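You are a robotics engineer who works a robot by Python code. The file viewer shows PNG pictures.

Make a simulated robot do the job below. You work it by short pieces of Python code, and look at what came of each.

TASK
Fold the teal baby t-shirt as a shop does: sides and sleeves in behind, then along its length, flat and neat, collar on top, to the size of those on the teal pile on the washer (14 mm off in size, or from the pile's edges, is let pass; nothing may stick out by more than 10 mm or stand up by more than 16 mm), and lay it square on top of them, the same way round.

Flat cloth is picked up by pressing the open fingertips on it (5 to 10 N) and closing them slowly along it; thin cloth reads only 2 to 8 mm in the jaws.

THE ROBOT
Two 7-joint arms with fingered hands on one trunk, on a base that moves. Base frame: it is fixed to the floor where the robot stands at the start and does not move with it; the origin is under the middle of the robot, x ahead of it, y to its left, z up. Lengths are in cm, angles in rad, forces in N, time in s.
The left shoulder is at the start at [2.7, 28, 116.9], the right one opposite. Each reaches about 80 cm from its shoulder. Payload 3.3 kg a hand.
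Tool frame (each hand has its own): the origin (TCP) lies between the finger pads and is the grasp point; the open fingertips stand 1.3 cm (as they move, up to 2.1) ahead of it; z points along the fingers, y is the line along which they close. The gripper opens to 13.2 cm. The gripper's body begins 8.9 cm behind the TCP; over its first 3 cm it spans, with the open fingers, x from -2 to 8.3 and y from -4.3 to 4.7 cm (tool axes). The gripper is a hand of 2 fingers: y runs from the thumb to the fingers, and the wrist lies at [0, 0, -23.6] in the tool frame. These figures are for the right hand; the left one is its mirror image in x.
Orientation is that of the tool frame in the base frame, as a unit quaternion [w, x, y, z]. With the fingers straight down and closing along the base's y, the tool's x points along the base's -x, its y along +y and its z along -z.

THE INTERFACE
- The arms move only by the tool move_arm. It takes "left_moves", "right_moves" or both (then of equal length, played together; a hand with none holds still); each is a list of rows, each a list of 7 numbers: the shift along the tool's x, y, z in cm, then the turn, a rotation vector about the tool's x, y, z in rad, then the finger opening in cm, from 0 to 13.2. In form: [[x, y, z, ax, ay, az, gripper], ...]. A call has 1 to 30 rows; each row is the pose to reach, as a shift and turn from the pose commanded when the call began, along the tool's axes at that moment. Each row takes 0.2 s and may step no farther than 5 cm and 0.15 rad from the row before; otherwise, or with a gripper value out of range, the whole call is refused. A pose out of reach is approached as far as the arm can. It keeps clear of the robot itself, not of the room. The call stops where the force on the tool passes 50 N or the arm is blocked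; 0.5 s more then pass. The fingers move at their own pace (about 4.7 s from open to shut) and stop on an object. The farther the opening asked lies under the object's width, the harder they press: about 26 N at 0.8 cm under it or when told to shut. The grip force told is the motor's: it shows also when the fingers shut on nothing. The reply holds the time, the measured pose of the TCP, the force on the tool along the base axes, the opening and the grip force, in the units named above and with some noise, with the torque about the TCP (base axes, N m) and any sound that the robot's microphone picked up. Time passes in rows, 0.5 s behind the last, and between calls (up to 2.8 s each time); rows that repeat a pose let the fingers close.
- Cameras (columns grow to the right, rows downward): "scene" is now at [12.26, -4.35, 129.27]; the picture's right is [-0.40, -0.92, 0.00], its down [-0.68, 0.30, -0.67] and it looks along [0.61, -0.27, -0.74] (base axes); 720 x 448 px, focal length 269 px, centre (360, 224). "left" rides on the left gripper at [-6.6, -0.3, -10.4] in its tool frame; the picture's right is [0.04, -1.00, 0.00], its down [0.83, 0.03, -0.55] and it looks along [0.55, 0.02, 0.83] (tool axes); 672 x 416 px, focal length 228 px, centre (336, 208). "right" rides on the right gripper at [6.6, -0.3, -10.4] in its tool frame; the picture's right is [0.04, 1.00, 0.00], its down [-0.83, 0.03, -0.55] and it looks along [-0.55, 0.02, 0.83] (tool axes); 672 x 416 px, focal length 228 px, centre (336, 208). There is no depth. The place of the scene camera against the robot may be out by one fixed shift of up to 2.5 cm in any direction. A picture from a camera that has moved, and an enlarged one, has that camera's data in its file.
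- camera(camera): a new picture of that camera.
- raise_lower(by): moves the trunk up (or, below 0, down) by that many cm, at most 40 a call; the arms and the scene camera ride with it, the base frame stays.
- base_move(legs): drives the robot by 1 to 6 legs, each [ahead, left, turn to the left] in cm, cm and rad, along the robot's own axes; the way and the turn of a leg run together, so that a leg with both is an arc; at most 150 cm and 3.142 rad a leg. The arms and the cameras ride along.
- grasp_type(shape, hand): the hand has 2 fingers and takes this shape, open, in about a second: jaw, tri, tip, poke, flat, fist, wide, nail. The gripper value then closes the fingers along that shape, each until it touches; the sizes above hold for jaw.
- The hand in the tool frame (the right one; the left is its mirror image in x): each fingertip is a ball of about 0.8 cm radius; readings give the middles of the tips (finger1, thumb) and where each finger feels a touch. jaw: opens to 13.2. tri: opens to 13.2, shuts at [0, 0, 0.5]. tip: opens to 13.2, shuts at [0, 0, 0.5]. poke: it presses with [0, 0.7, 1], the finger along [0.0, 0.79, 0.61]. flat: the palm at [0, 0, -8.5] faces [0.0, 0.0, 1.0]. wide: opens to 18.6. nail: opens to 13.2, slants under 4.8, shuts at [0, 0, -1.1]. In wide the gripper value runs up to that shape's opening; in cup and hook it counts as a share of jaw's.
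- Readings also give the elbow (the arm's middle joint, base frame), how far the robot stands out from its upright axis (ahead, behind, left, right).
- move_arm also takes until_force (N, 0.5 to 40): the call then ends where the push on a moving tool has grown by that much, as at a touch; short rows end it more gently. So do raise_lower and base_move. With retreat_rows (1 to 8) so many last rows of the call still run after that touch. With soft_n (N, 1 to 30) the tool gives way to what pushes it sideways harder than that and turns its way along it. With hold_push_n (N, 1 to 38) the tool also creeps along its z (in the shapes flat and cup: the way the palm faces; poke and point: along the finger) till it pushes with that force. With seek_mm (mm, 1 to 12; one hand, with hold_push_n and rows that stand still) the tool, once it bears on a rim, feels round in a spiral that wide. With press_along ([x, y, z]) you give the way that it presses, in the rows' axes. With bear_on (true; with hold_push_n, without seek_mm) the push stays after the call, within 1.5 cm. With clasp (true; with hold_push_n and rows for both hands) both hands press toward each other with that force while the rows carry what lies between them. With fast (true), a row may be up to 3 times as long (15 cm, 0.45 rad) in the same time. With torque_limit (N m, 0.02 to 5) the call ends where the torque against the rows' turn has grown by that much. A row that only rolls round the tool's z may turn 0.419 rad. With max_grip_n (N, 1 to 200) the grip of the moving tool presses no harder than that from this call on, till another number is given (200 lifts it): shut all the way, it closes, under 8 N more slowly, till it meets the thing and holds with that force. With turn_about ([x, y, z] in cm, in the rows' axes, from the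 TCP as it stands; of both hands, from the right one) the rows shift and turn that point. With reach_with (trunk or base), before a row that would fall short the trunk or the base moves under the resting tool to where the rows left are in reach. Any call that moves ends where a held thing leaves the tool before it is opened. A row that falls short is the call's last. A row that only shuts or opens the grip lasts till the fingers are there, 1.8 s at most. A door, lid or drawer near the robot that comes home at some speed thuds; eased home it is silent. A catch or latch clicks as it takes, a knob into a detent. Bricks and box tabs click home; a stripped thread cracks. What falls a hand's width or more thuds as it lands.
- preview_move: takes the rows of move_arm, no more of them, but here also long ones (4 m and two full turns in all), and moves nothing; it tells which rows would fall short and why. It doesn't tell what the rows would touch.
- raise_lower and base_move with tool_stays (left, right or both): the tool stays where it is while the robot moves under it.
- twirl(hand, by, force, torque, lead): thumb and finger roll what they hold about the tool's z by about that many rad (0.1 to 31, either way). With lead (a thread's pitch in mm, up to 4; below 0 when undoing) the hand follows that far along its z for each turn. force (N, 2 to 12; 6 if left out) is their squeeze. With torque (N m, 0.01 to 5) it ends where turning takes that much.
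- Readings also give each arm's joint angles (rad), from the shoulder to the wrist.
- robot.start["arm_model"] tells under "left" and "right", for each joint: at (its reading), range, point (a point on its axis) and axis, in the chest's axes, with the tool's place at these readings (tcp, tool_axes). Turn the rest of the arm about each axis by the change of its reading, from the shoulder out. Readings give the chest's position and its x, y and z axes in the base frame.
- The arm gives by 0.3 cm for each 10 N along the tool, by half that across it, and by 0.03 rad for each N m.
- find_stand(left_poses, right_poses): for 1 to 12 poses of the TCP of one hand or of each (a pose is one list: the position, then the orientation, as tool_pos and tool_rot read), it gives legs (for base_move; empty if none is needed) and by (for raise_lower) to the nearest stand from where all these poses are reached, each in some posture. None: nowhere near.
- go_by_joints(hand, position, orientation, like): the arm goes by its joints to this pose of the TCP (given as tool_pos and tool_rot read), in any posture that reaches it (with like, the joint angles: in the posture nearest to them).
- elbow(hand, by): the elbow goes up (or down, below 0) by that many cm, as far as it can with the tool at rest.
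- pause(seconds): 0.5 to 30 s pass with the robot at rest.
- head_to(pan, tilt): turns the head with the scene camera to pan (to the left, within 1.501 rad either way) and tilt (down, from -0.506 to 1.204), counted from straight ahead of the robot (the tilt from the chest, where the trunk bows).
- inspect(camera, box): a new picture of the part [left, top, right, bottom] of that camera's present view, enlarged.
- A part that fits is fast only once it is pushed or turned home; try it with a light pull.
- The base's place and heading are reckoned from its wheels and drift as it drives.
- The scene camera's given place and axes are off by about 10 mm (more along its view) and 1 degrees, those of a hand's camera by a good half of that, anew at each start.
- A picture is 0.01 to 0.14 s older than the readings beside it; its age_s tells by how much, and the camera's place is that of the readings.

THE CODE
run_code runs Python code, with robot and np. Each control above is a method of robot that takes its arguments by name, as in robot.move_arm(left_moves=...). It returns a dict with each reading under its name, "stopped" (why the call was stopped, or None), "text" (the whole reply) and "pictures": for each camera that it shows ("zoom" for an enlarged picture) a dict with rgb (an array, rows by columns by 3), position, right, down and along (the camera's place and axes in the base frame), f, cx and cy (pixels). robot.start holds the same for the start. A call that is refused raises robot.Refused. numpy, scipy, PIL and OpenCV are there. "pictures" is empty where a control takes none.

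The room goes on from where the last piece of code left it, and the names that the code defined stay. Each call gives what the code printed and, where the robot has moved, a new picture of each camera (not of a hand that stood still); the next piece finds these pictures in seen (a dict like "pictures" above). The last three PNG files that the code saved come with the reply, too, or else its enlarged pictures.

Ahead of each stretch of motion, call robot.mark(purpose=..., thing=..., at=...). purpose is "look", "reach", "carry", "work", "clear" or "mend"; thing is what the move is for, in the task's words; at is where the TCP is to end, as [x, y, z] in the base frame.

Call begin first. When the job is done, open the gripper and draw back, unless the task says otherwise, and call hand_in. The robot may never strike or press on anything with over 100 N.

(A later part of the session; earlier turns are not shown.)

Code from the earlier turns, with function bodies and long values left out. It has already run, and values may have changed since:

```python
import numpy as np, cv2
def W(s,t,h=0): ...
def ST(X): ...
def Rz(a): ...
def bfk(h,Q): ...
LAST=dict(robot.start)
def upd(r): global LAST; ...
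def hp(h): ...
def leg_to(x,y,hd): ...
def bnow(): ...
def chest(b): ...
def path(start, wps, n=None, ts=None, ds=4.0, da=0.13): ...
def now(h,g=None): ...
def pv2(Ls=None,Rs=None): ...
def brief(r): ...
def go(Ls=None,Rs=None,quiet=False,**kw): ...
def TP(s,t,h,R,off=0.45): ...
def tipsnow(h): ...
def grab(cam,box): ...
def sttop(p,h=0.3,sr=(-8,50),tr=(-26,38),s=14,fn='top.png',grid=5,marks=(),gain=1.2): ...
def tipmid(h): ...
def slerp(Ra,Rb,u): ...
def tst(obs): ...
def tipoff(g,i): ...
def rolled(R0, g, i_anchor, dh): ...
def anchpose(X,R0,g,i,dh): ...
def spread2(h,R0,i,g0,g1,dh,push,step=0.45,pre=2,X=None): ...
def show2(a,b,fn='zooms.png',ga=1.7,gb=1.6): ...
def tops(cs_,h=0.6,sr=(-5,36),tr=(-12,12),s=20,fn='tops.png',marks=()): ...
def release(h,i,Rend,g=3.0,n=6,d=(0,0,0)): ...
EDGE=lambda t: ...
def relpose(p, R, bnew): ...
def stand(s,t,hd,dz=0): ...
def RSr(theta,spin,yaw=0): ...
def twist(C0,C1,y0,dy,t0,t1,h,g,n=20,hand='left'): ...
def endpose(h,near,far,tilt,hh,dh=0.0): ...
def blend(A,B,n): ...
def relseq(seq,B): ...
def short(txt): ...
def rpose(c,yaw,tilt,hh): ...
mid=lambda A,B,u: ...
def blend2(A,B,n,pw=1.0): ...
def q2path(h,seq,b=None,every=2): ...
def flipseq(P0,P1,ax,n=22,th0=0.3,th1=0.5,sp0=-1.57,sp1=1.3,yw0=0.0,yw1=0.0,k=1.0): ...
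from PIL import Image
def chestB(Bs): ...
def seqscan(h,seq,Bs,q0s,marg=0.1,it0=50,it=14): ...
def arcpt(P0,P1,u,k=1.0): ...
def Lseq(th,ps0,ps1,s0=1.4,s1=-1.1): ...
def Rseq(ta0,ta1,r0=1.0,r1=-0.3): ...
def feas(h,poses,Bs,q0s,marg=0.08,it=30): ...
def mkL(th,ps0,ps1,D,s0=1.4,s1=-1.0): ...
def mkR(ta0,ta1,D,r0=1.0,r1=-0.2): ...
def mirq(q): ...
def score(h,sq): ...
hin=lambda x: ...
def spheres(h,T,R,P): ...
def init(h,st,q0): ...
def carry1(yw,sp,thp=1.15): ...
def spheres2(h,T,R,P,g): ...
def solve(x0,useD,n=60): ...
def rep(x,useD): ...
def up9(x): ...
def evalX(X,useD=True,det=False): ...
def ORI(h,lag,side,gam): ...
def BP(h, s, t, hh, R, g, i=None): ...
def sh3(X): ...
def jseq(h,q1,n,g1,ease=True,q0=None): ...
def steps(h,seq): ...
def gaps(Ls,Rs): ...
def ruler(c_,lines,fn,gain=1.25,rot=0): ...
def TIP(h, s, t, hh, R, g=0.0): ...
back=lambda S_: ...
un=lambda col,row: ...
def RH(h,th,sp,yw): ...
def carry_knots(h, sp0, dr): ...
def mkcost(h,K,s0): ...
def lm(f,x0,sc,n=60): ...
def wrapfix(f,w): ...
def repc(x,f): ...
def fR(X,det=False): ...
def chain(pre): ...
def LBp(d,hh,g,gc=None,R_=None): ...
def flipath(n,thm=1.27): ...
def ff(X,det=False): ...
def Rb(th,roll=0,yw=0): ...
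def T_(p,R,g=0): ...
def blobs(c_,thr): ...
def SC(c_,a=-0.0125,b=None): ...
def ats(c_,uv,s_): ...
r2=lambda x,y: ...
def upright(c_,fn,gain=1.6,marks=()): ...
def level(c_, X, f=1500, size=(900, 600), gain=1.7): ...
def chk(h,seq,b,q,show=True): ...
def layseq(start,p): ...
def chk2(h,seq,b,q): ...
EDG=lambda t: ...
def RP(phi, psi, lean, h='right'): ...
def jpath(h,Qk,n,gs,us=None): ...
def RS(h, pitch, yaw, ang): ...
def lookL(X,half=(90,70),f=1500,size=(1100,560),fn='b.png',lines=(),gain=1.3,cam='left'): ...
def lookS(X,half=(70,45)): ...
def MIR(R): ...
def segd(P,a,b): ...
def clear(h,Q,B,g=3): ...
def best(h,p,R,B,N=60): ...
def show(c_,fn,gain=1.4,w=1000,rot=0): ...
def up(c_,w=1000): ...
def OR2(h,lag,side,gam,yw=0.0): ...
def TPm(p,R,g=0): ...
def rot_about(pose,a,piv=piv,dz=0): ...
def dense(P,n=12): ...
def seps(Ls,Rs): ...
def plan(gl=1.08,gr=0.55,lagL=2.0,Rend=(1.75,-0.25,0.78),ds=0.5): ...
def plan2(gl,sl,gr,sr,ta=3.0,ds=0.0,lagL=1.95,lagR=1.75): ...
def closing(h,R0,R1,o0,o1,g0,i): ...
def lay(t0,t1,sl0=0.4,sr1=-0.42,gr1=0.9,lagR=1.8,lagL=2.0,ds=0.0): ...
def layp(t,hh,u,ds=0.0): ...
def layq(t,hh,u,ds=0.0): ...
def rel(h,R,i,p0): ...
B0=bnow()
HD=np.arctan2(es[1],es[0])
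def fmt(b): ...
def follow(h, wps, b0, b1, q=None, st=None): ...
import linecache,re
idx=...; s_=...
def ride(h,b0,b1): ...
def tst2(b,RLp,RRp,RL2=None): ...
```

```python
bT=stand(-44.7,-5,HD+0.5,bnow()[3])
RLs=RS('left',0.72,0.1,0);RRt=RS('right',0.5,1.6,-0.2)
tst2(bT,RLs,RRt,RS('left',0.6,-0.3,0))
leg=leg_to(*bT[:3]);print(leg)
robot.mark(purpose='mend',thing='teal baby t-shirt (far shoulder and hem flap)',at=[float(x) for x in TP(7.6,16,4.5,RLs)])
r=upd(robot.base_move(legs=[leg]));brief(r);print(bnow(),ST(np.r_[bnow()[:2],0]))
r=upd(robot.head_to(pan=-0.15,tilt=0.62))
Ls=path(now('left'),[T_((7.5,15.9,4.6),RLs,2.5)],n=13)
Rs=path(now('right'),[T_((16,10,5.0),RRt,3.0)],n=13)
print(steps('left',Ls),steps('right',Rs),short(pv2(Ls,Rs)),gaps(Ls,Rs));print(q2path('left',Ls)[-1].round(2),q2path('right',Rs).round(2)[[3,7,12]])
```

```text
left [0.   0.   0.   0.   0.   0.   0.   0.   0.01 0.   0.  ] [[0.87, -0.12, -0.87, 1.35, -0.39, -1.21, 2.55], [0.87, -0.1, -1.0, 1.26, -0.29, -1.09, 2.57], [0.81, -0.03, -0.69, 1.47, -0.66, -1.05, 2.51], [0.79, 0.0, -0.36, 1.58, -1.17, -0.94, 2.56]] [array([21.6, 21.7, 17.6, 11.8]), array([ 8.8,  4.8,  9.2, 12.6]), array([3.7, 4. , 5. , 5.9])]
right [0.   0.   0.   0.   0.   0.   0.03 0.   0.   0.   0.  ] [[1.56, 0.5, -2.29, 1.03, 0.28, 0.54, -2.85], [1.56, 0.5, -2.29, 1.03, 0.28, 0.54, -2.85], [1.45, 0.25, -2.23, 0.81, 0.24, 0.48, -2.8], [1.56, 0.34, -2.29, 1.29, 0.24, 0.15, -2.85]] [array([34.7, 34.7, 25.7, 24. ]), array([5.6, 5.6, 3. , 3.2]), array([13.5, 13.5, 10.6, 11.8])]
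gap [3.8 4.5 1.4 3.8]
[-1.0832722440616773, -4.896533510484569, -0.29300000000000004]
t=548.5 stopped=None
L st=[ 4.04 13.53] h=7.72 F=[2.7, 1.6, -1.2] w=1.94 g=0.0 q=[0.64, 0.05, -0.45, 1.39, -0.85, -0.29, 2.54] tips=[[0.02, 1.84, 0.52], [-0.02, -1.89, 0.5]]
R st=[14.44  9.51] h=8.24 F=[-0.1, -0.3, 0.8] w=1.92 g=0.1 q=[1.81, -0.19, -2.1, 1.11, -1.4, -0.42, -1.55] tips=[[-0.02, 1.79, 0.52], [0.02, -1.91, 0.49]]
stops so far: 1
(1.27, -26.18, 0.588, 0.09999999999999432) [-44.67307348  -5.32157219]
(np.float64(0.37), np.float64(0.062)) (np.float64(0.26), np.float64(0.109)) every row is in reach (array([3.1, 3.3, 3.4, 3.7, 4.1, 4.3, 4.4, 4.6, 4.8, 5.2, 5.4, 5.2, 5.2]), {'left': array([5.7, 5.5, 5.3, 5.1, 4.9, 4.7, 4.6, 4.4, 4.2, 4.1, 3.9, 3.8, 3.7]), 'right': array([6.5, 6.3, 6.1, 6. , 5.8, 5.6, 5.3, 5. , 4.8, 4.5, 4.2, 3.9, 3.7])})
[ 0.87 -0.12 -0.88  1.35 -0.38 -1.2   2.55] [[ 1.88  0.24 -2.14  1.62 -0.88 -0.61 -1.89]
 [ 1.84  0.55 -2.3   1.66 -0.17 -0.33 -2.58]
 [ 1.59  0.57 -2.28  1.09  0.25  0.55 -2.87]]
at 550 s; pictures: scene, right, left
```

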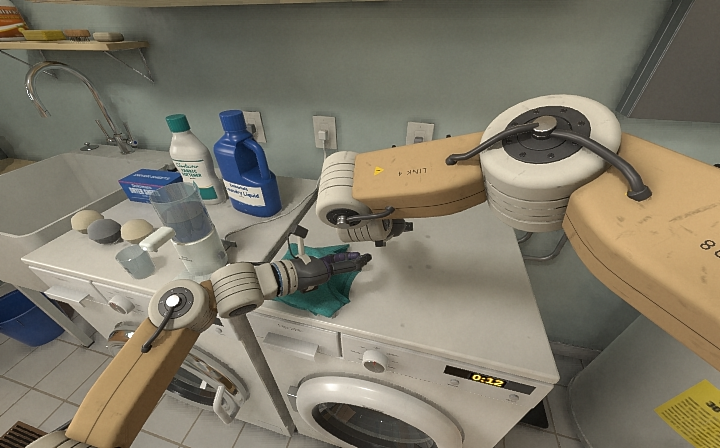

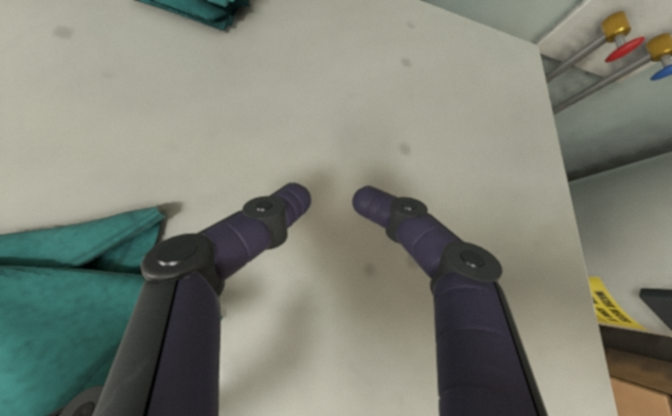

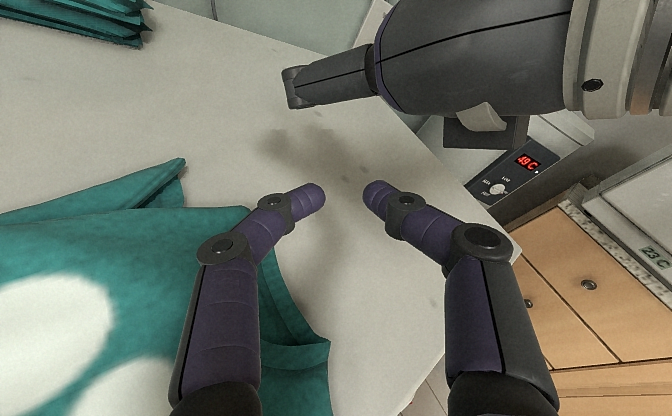

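```python
pre_R=grab('right',[60,170,240,340]);pre_L=grab('left',[90,130,340,370])
robot.mark(purpose='mend',thing='teal baby t-shirt (far shoulder and hem flap)',at=[float(x) for x in Ls[-1][0]])
r=go(Ls,Rs)
LL=lookL(W(9,17,1),half=(110,80),f=1500,size=(1000,700),fn='a.png')
LR=lookL(W(10,18,1),half=(130,90),f=1300,size=(1100,700),fn='b.png',cam='right')
Image.fromarray(np.clip(up(pre_R,900)['rgb']*1.4,0,255).astype('u1')).save('c.png')
print([sh3(x) for x in tipsnow('left')],[sh3(x) for x in tipsnow('right')])
```

```text
t=553.0 stopped=None
L st=[ 7.21 15.77] h=4.87 F=[1.4, 0.8, -1.8] w=2.34 g=0.0 q=[0.87, -0.13, -0.88, 1.36, -0.37, -1.22, 2.54] tips=[[-0.03, 2.08, 0.55], [-0.01, -2.11, 0.52]]
R st=[16.12  9.51] h=5.14 F=[-0.3, 0.0, 0.8] w=2.75 g=0.0 q=[1.6, 0.58, -2.25, 1.1, 0.21, 0.55, -2.9] tips=[[0.02, 2.3, 0.61], [0.02, -2.29, 0.54]]
left joints allow a turn about the tool's z of: [4.538, -0.698]
right joints allow a turn about the tool's z of: [6.283, -0.349]
stops so far: 1
[array([ 7.44, 17.88,  4.54]), array([ 7.82, 13.71,  4.52])] [array([18.36,  9.9 ,  4.46]), array([13.86, 10.15,  5.3 ])]
at 553 s; pictures: scene, right, left, a.png, b.png, c.png
```

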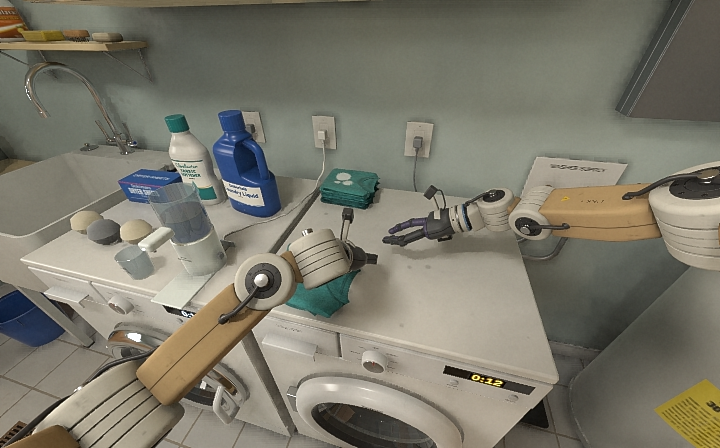

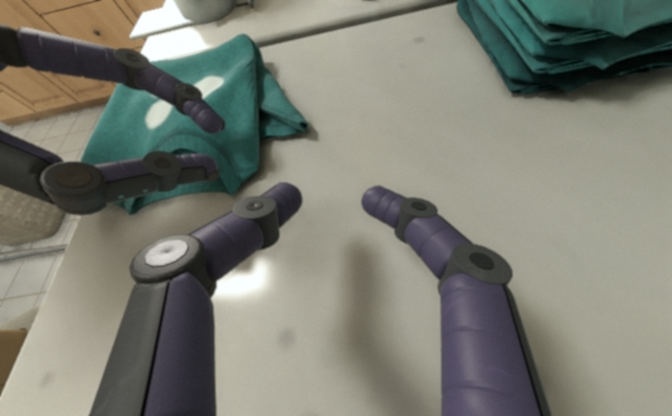

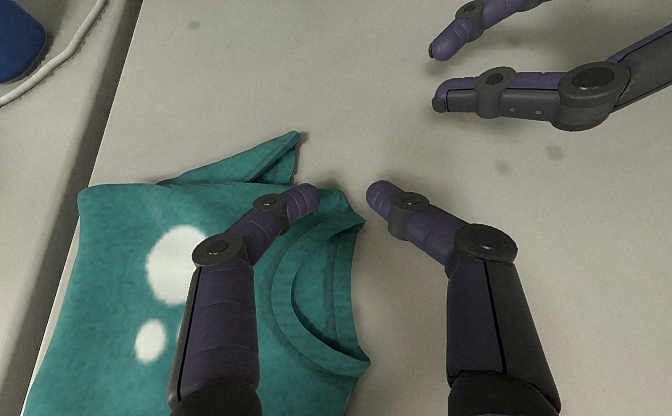

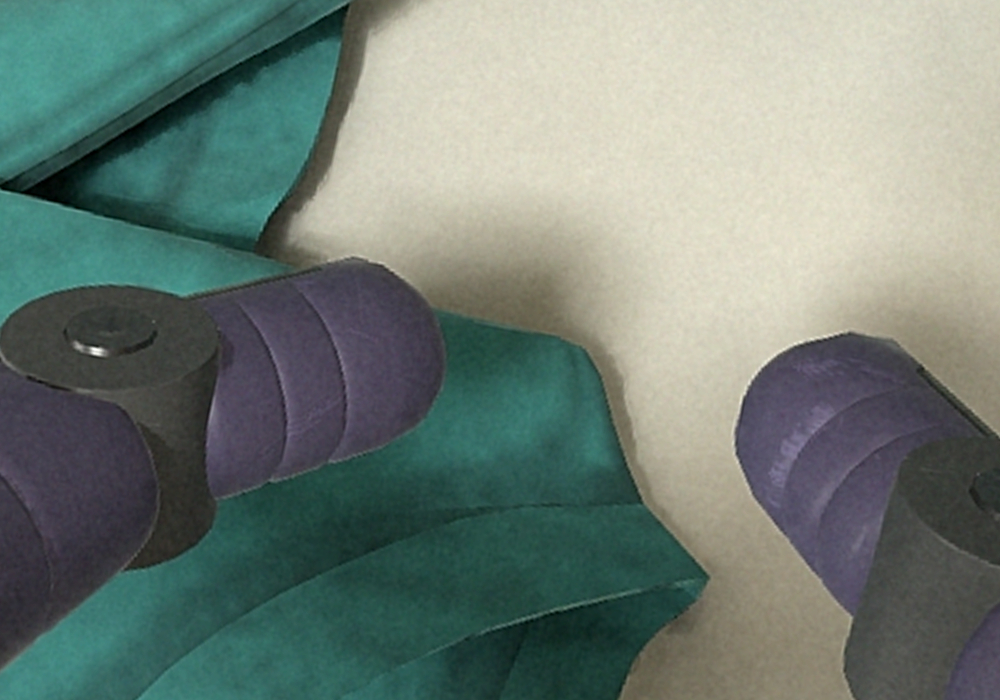

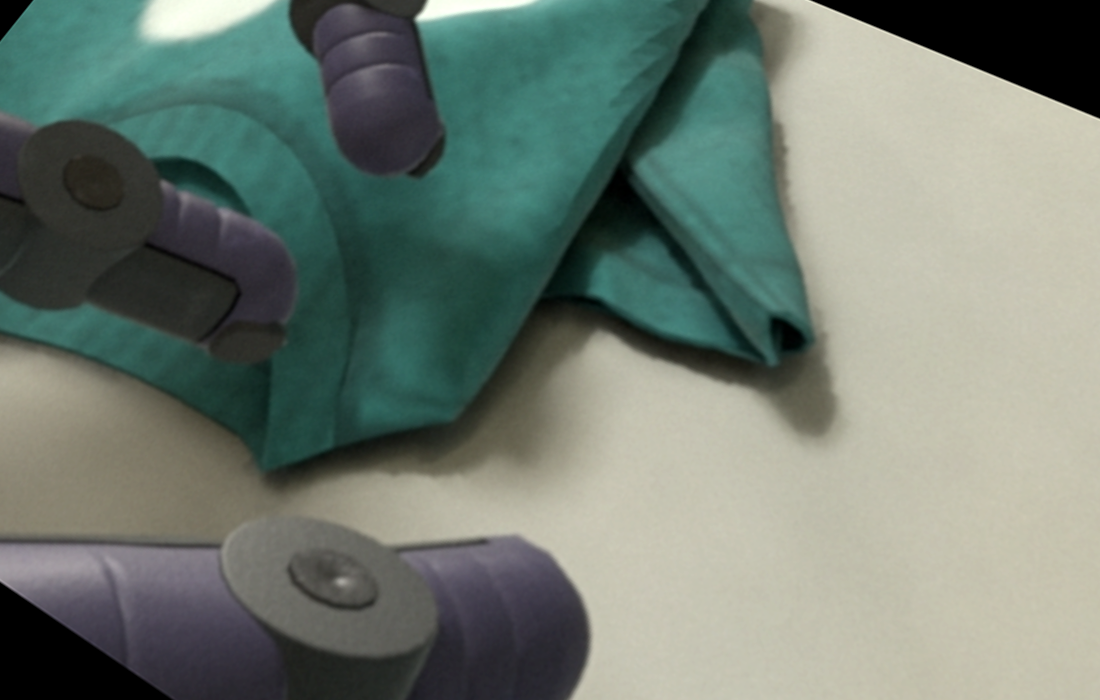

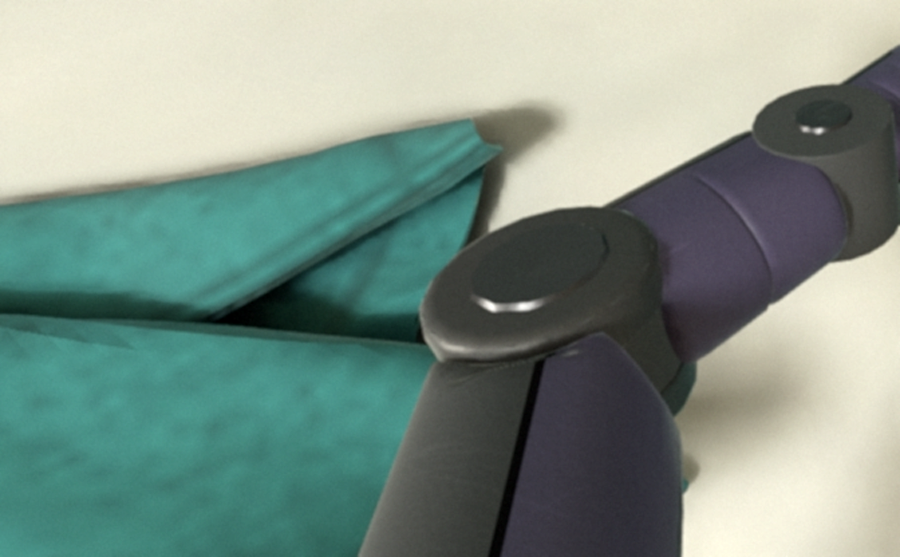

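```python
for n,a,b in [('neck',(708,577),(266,471)),('junc',(640,503),(332,446)),('corner',(585,347),(455,418))]:
    print(n,tst([(LL,*a),(LR,*b)]))
LF=lookL(W(12,20.5,1.3),half=(70,60),f=2200,size=(1000,700),fn='a.png')
RF=lookL(W(12,20.5,1.3),half=(60,50),f=2600,size=(1000,700),fn='b.png',cam='right')
cL=grab('left',[40,100,420,416]);sttop(cL,h=1.0,sr=(-9,16),tr=(10,36),s=36,fn='c.png',grid=2)
```

```text
neck (array([ 7.19, 14.12,  0.41]), array([0.08, 0.08]))
junc (array([ 7.79, 15.03,  0.44]), array([0.08, 0.08]))
corner (array([ 9.34, 16.1 ,  0.81]), array([0.01, 0.01]))
at 553 s; pictures: a.png, b.png, c.png
```

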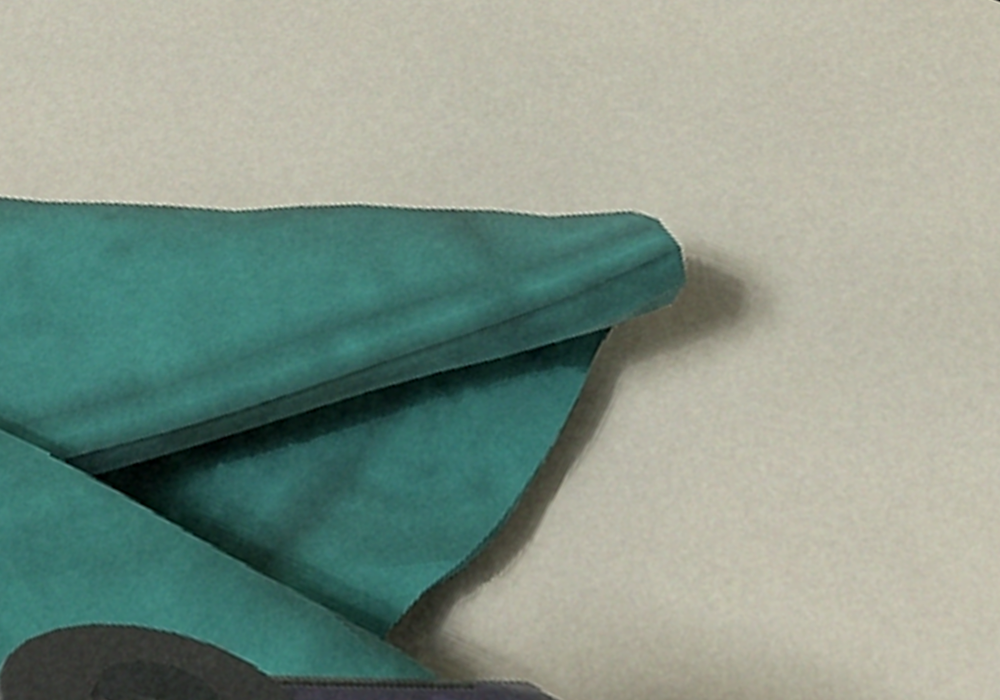

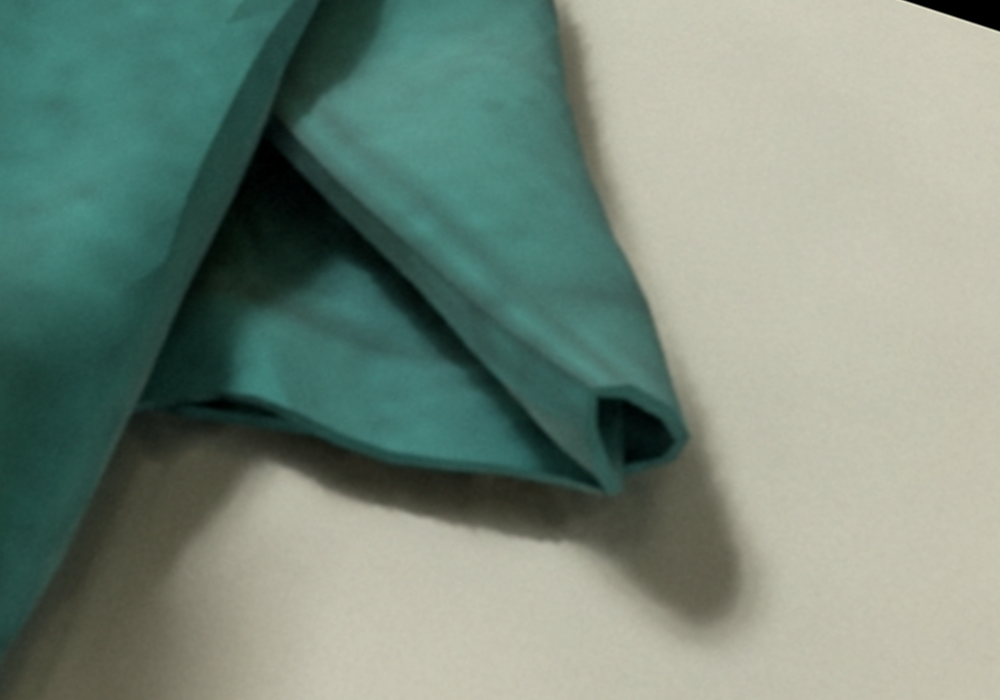

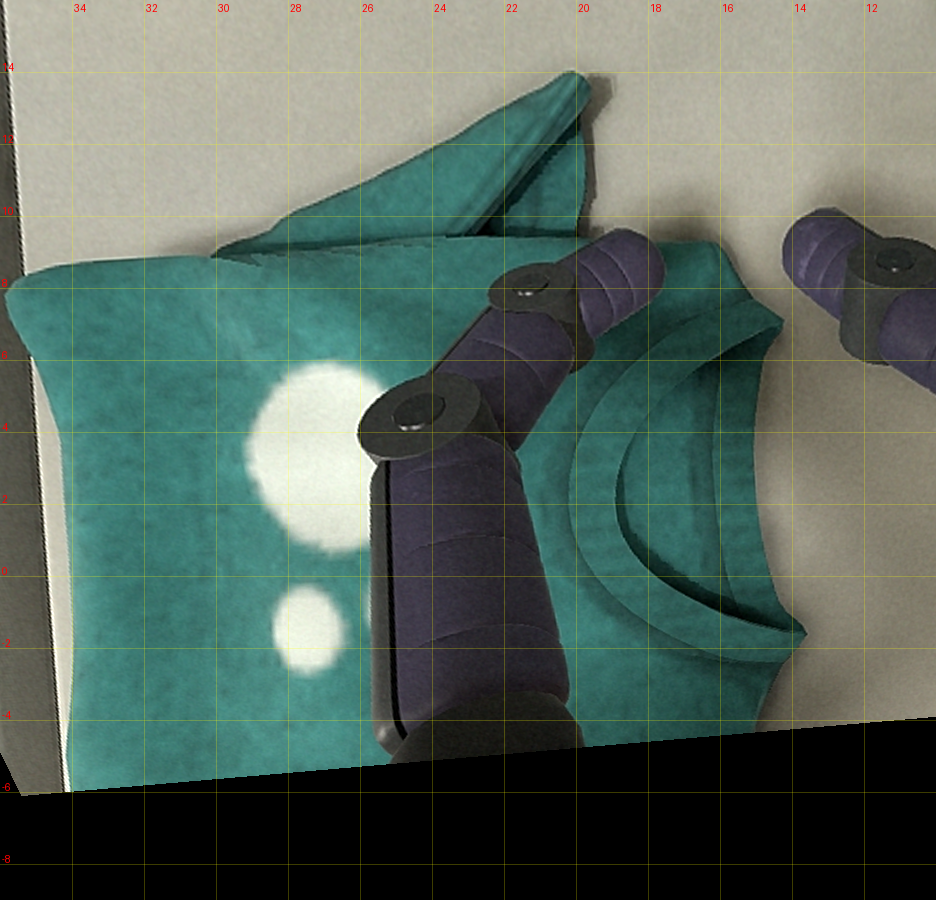

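```python
print(tst([(LF,650,215),(RF,620,385)]),tst([(LF,675,303),(RF,612,490)]),tst([(LF,85,468),(RF,275,125)]))
RLs=RS('left',0.72,0.1,-0.04)
Ls=[T_((7.8,15.85,3.2),RLs,2.7),T_((7.95,15.85,2.0),RLs,2.7),T_((8.0,15.85,1.4),RLs,2.7),T_((8.0,15.85,1.15),RLs,2.7),T_((8.0,15.85,1.0),RLs,2.7),T_((8.0,15.85,0.92),RLs,2.7)]
robot.mark(purpose='mend',thing='teal baby t-shirt (far shoulder)',at=[float(x) for x in Ls[-1][0]])
r=go(Ls,None,until_force=3);print([sh3(x) for x in tipsnow('left')])
LR=lookL(W(8,16,1),half=(90,70),f=1800,size=(1000,700),fn='b.png',cam='right')
LL=lookL(W(8,16,1),half=(110,80),f=1200,size=(1000,700),fn='a.png')
```

```text
(array([13.33, 19.82,  1.9 ]), array([0.12, 0.12])) (array([13.33, 19.53,  0.94]), array([0.05, 0.05])) (array([ 9.16, 22.56,  1.73]), array([0.05, 0.05]))
t=555.6 stopped=stopped in row 6 (left hand): the force on the tool changed by as much as was asked; the commanded pose now lies on the row's line, as far along as the tool got
L st=[ 7.69 15.78] h=1.42 F=[1.7, 1.5, -0.6] w=2.62 g=0.0 q=[0.88, -0.1, -1.0, 1.28, -0.3, -1.1, 2.55] tips=[[-0.02, 2.25, 0.49], [-0.04, -2.22, 0.45]]
R st=[16.09  9.47] h=5.15 F=[-0.1, -0.1, 1.0] w=2.75 g=0.0 q=[1.61, 0.58, -2.25, 1.11, 0.21, 0.55, -2.9] tips=[[0.02, 2.3, 0.61], [0.02, -2.29, 0.54]]
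left joints allow a turn about the tool's z of: [3.84, -0.698]
stops so far: 1
stopped in row 6 (left hand): the force on the tool changed by as much as was asked; the commanded pose now lies on the row's line, as far along as the tool got
[array([ 7.9 , 18.06,  1.18]), array([ 8.21, 13.6 ,  1.09])]
at 556 s; pictures: scene, left, b.png, a.png
```

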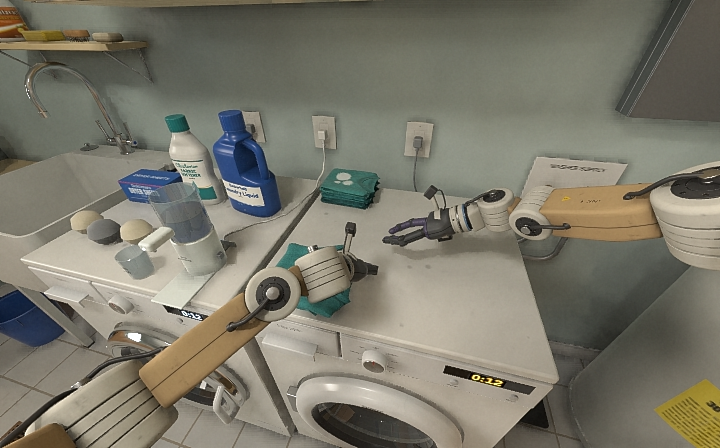

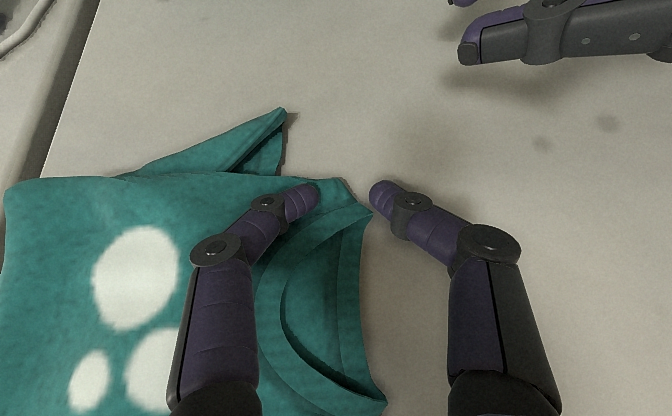

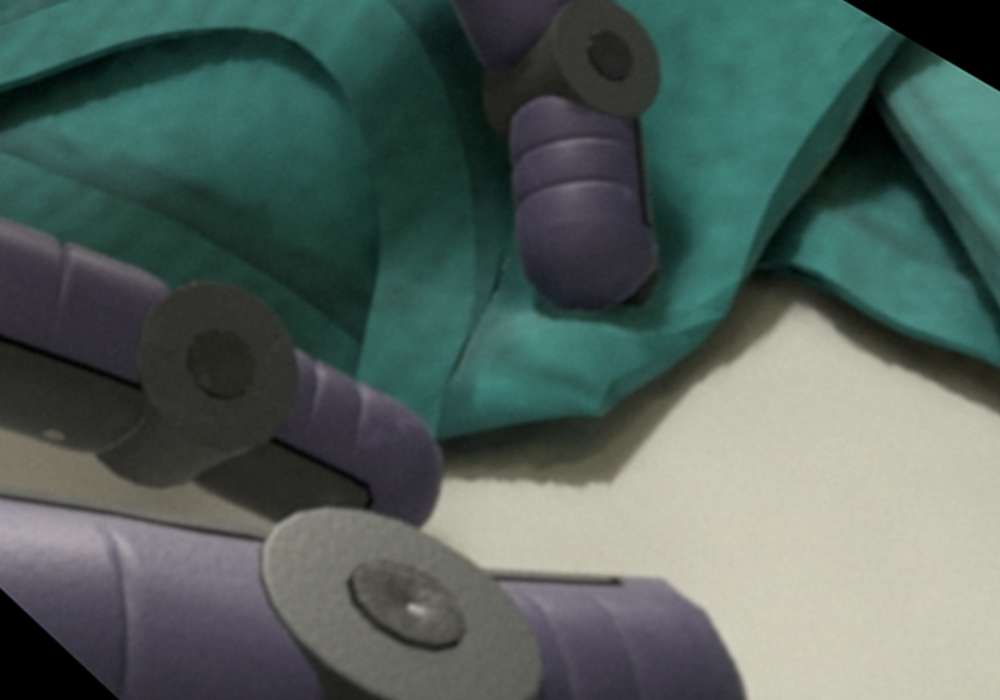

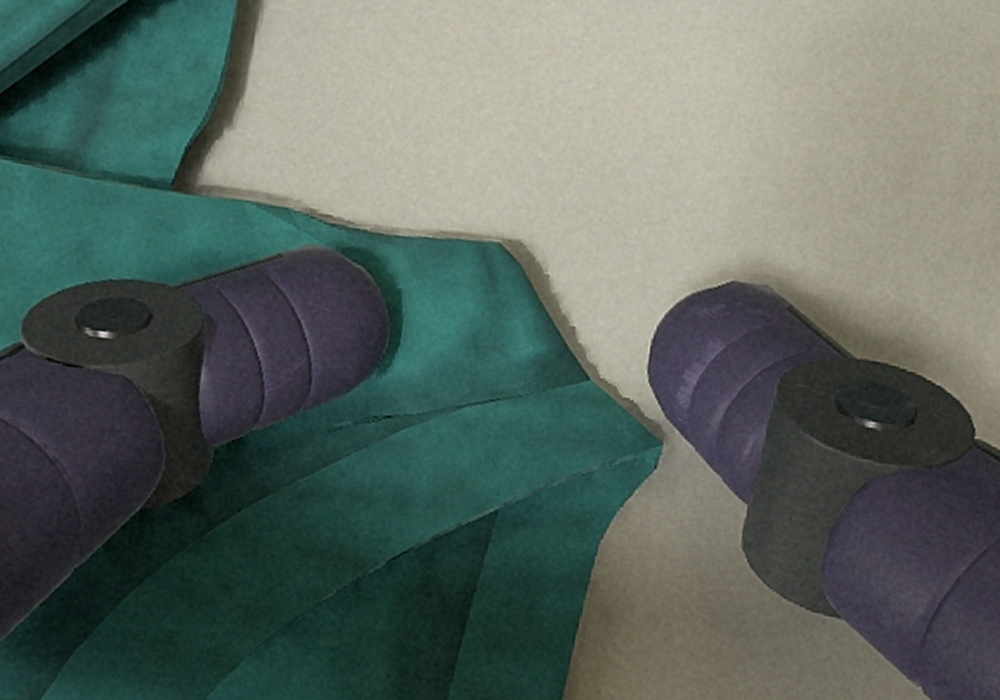

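```python
RLs=RS('left',0.72,0.12,-0.08)
Ls=[BP('left',7.9,t_,h_,RLs,g_,0) for t_,h_,g_ in ((18.05,1.15,2.3),(18.0,1.15,1.95),(17.9,1.15,1.6),(17.8,1.15,1.25))]
Ls+=[BP('left',7.9,t_,h_,RLs,g_,0)[:2]+(0,) for t_,h_,g_ in ((17.7,1.15,0.8),(17.6,1.2,0.45),(17.55,1.25,0.25),(17.55,1.3,0.2),(17.55,1.3,0.2),(17.55,1.3,0.2))]
robot.mark(purpose='mend',thing='teal baby t-shirt (far shoulder)',at=[float(x) for x in Ls[-1][0]])
r=go(Ls,None,max_grip_n=18);print([sh3(x) for x in tipsnow('left')])
LR=lookL(W(8,16,1),half=(90,70),f=1800,size=(1000,700),fn='b.png',cam='right')
LL=lookL(W(8,16,1),half=(110,80),f=1200,size=(1000,700),fn='a.png')
```

```text
t=557.3 stopped=stopped in row 6 (left hand): the held thing left the tool; the commanded pose is now the measured one
L st=[ 7.62 16.47] h=1.44 F=[1.4, 1.1, -1.7] w=0.00 g=0.1 q=[0.89, -0.09, -0.99, 1.28, -0.32, -1.11, 2.53] tips=[[-0.03, 0.77, 0.5], [0.04, -0.93, 0.48]]
R st=[16.1   9.47] h=5.16 F=[0.0, -0.1, 1.0] w=2.75 g=0.2 q=[1.61, 0.59, -2.25, 1.11, 0.21, 0.55, -2.9] tips=[[0.02, 2.3, 0.61], [0.02, -2.29, 0.54]]
left joints allow a turn about the tool's z of: [3.84, -0.873]
stops so far: 1
stopped in row 6 (left hand): the held thing left the tool; the commanded pose is now the measured one
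[array([ 7.96, 17.28,  1.17]), array([ 8.01, 15.58,  1.04])]
at 558 s; pictures: scene, left, b.png, a.png
```

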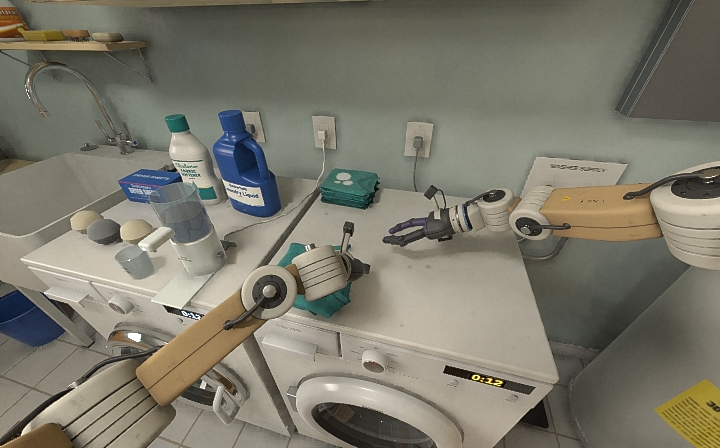

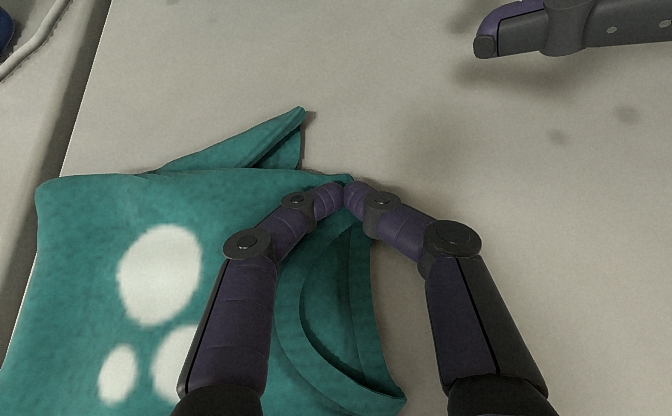

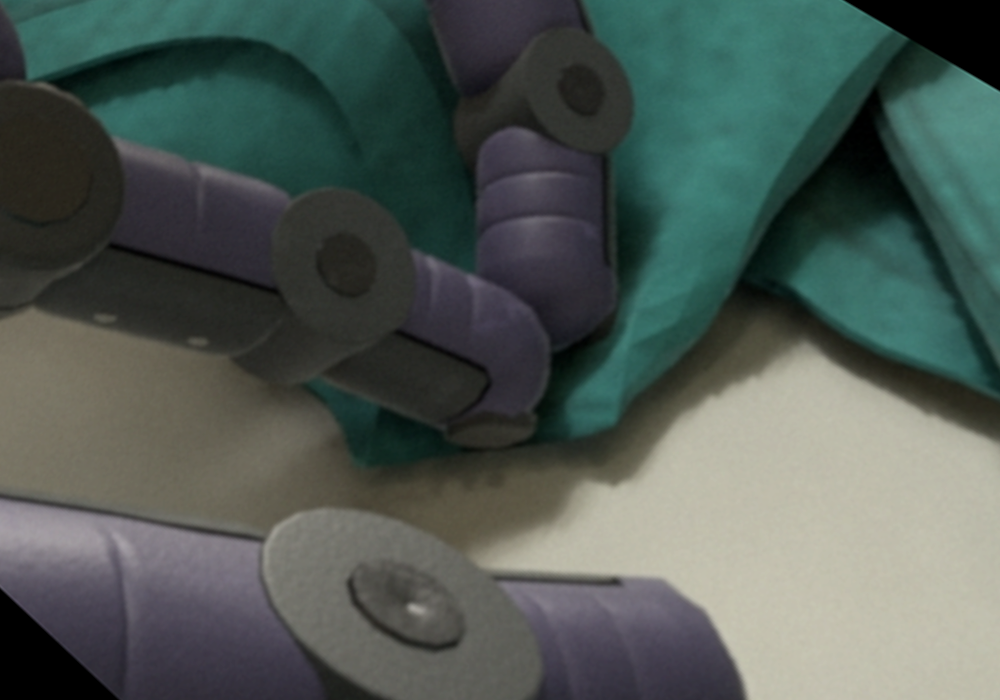

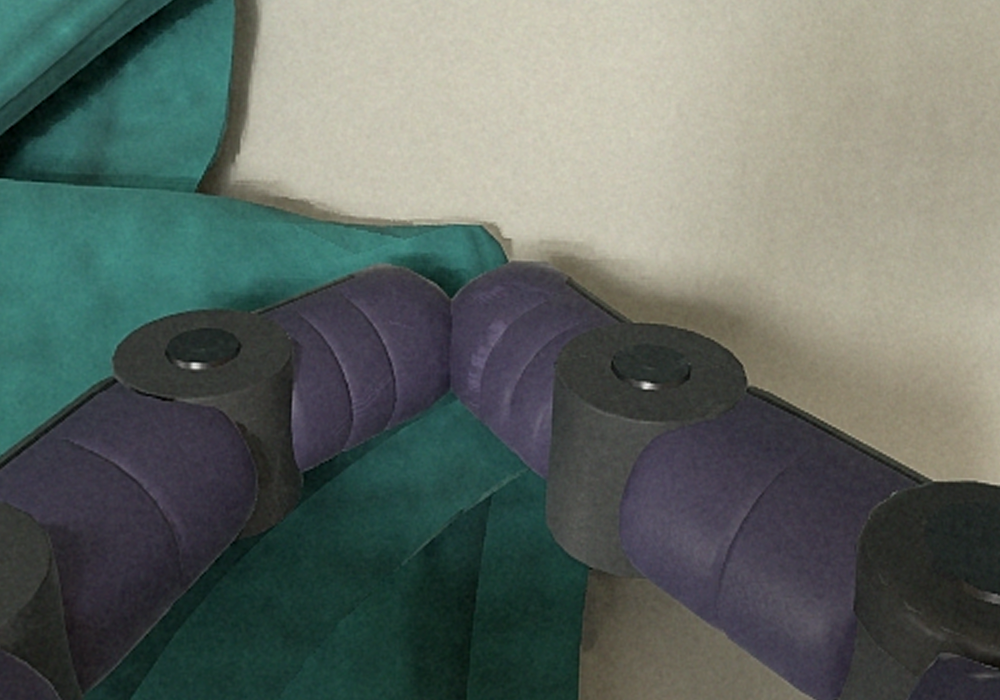

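```python
RLs=RS('left',0.72,0.0,-0.075)
Ls=[T_((7.9,16.45,1.9),RLs,0),T_((7.7,16.45,2.4),RLs,1.4),T_((7.5,16.45,2.3),RLs,2.6),T_((7.4,16.45,2.0),RLs,2.7),T_((7.35,16.45,1.5),RLs,2.7),T_((7.35,16.45,1.2),RLs,2.7),T_((7.35,16.45,1.0),RLs,2.7),T_((7.35,16.45,0.85),RLs,2.7)]
robot.mark(purpose='mend',thing='teal baby t-shirt (far shoulder)',at=[float(x) for x in Ls[-1][0]])
r=go(Ls,None);print([sh3(x) for x in tipsnow('left')])
LR=lookL(W(8,16,1),half=(90,70),f=1800,size=(1000,700),fn='b.png',cam='right')
LL=lookL(W(8,16,1),half=(110,80),f=1200,size=(1000,700),fn='a.png')
```

```text
t=559.5 stopped=None
L st=[ 7.01 16.42] h=1.34 F=[0.9, 1.0, 3.5] w=2.79 g=0.0 q=[0.85, -0.05, -0.9, 1.32, -0.44, -1.04, 2.46] tips=[[-0.02, 2.23, 0.5], [-0.01, -2.17, 0.46]]
R st=[16.08  9.46] h=5.19 F=[-0.1, -0.1, 0.8] w=2.75 g=0.0 q=[1.61, 0.58, -2.25, 1.11, 0.21, 0.55, -2.9] tips=[[0.02, 2.3, 0.61], [0.02, -2.29, 0.54]]
left_touch: [-, [0.55, -2.45, 1.4]]
left joints allow a turn about the tool's z of: [4.363, -0.873]
stops so far: 1
[array([ 7.51, 18.64,  1.15]), array([ 7.25, 14.25,  0.92])]
at 559 s; pictures: scene, left, b.png, a.png
```

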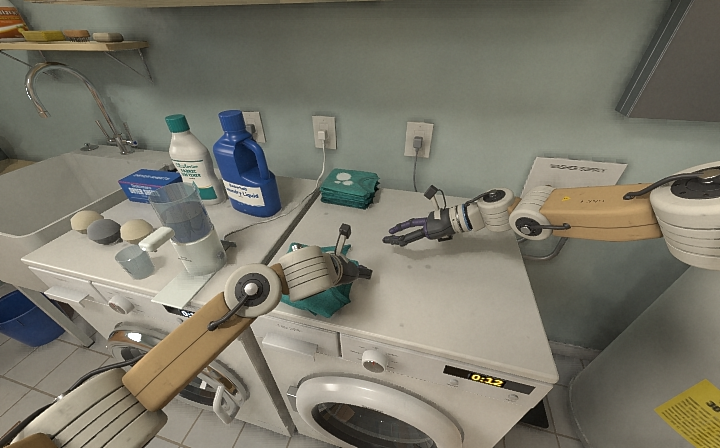

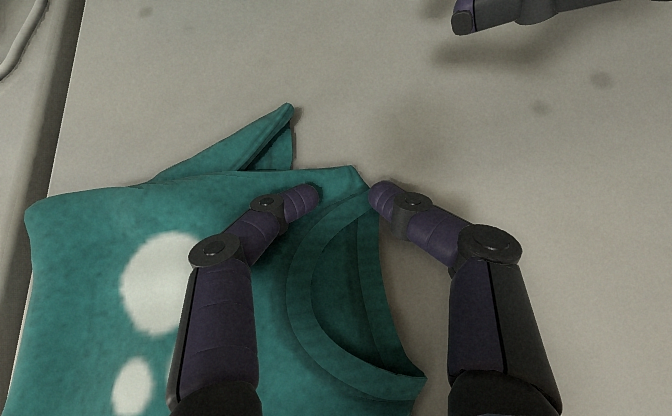

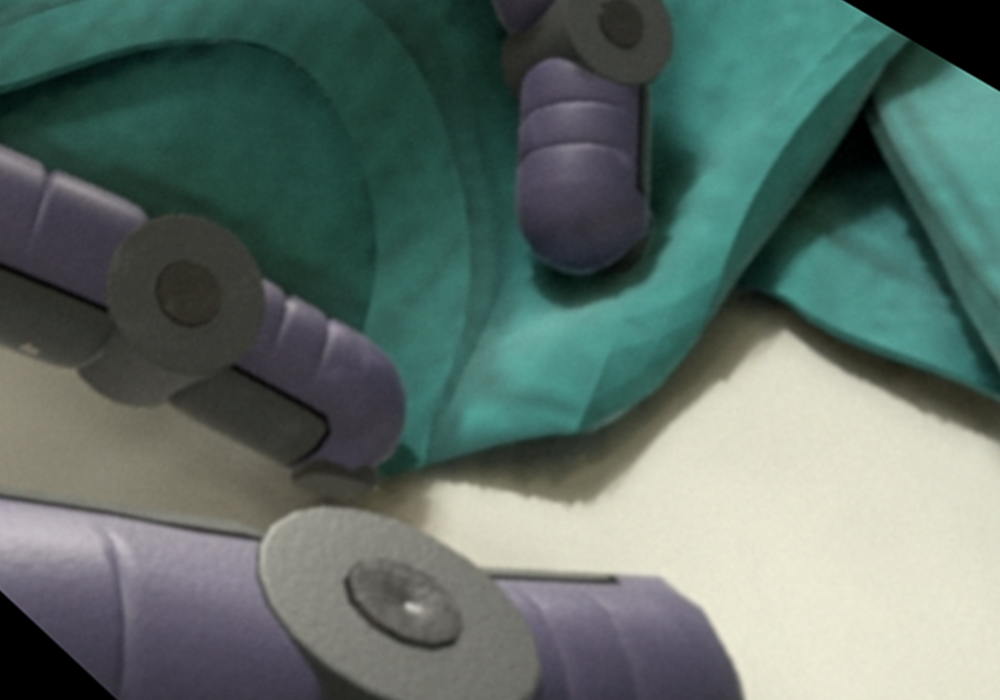

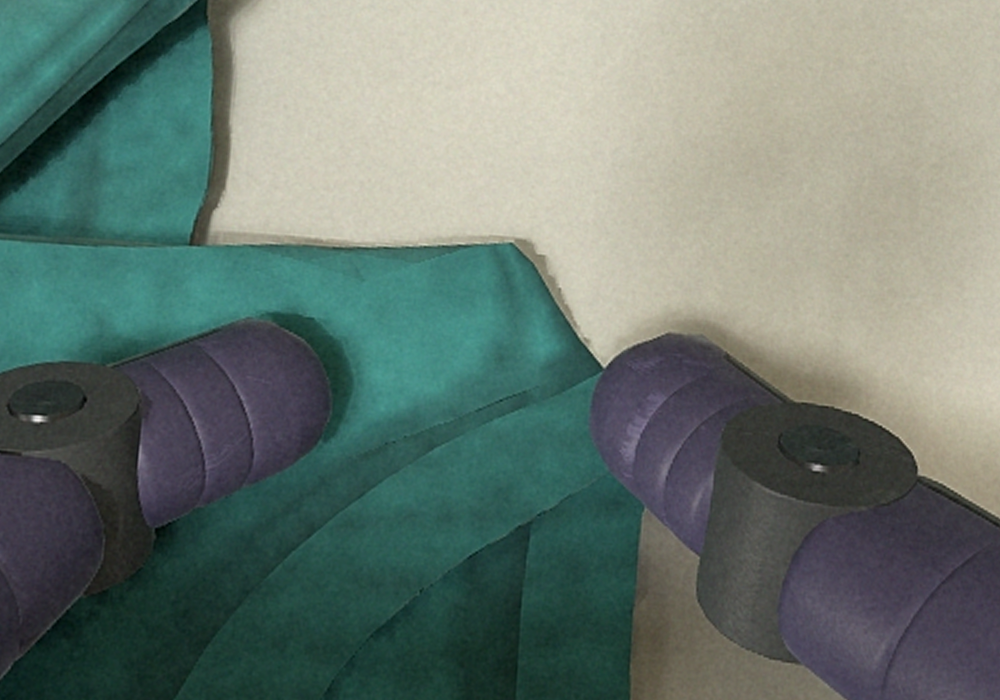

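```python
RLs=RS('left',0.72,0.0,-0.055)
Ls=[T_((7.35,t_,0.85),RLs,g_) for t_,g_ in ((16.5,2.35),(16.55,2.0),(16.6,1.65),(16.65,1.25))]
r=go(Ls,None);print([sh3(x) for x in tipsnow('left')])
LR=lookL(W(8,16,1),half=(90,70),f=1800,size=(1000,700),fn='b.png',cam='right')
LL=lookL(W(8,16,1),half=(110,80),f=1200,size=(1000,700),fn='a.png')
```

```text
t=561.0 stopped=None
L st=[ 6.95 16.6 ] h=1.15 F=[0.6, 0.6, 3.5] w=0.87 g=1.3 q=[0.84, -0.04, -0.9, 1.33, -0.42, -1.03, 2.47] tips=[[-0.03, 0.6, 0.18], [-0.01, -0.84, 0.28]]
R st=[16.08  9.46] h=5.18 F=[0.1, -0.1, 0.7] w=2.75 g=0.0 q=[1.61, 0.58, -2.25, 1.11, 0.21, 0.55, -2.9] tips=[[0.02, 2.3, 0.61], [0.02, -2.29, 0.54]]
left joints allow a turn about the tool's z of: [4.363, -0.873]
stops so far: 1
[array([ 7.13, 17.2 ,  1.08]), array([ 7.14, 15.76,  0.94])]
at 561 s; pictures: scene, left, b.png, a.png
```

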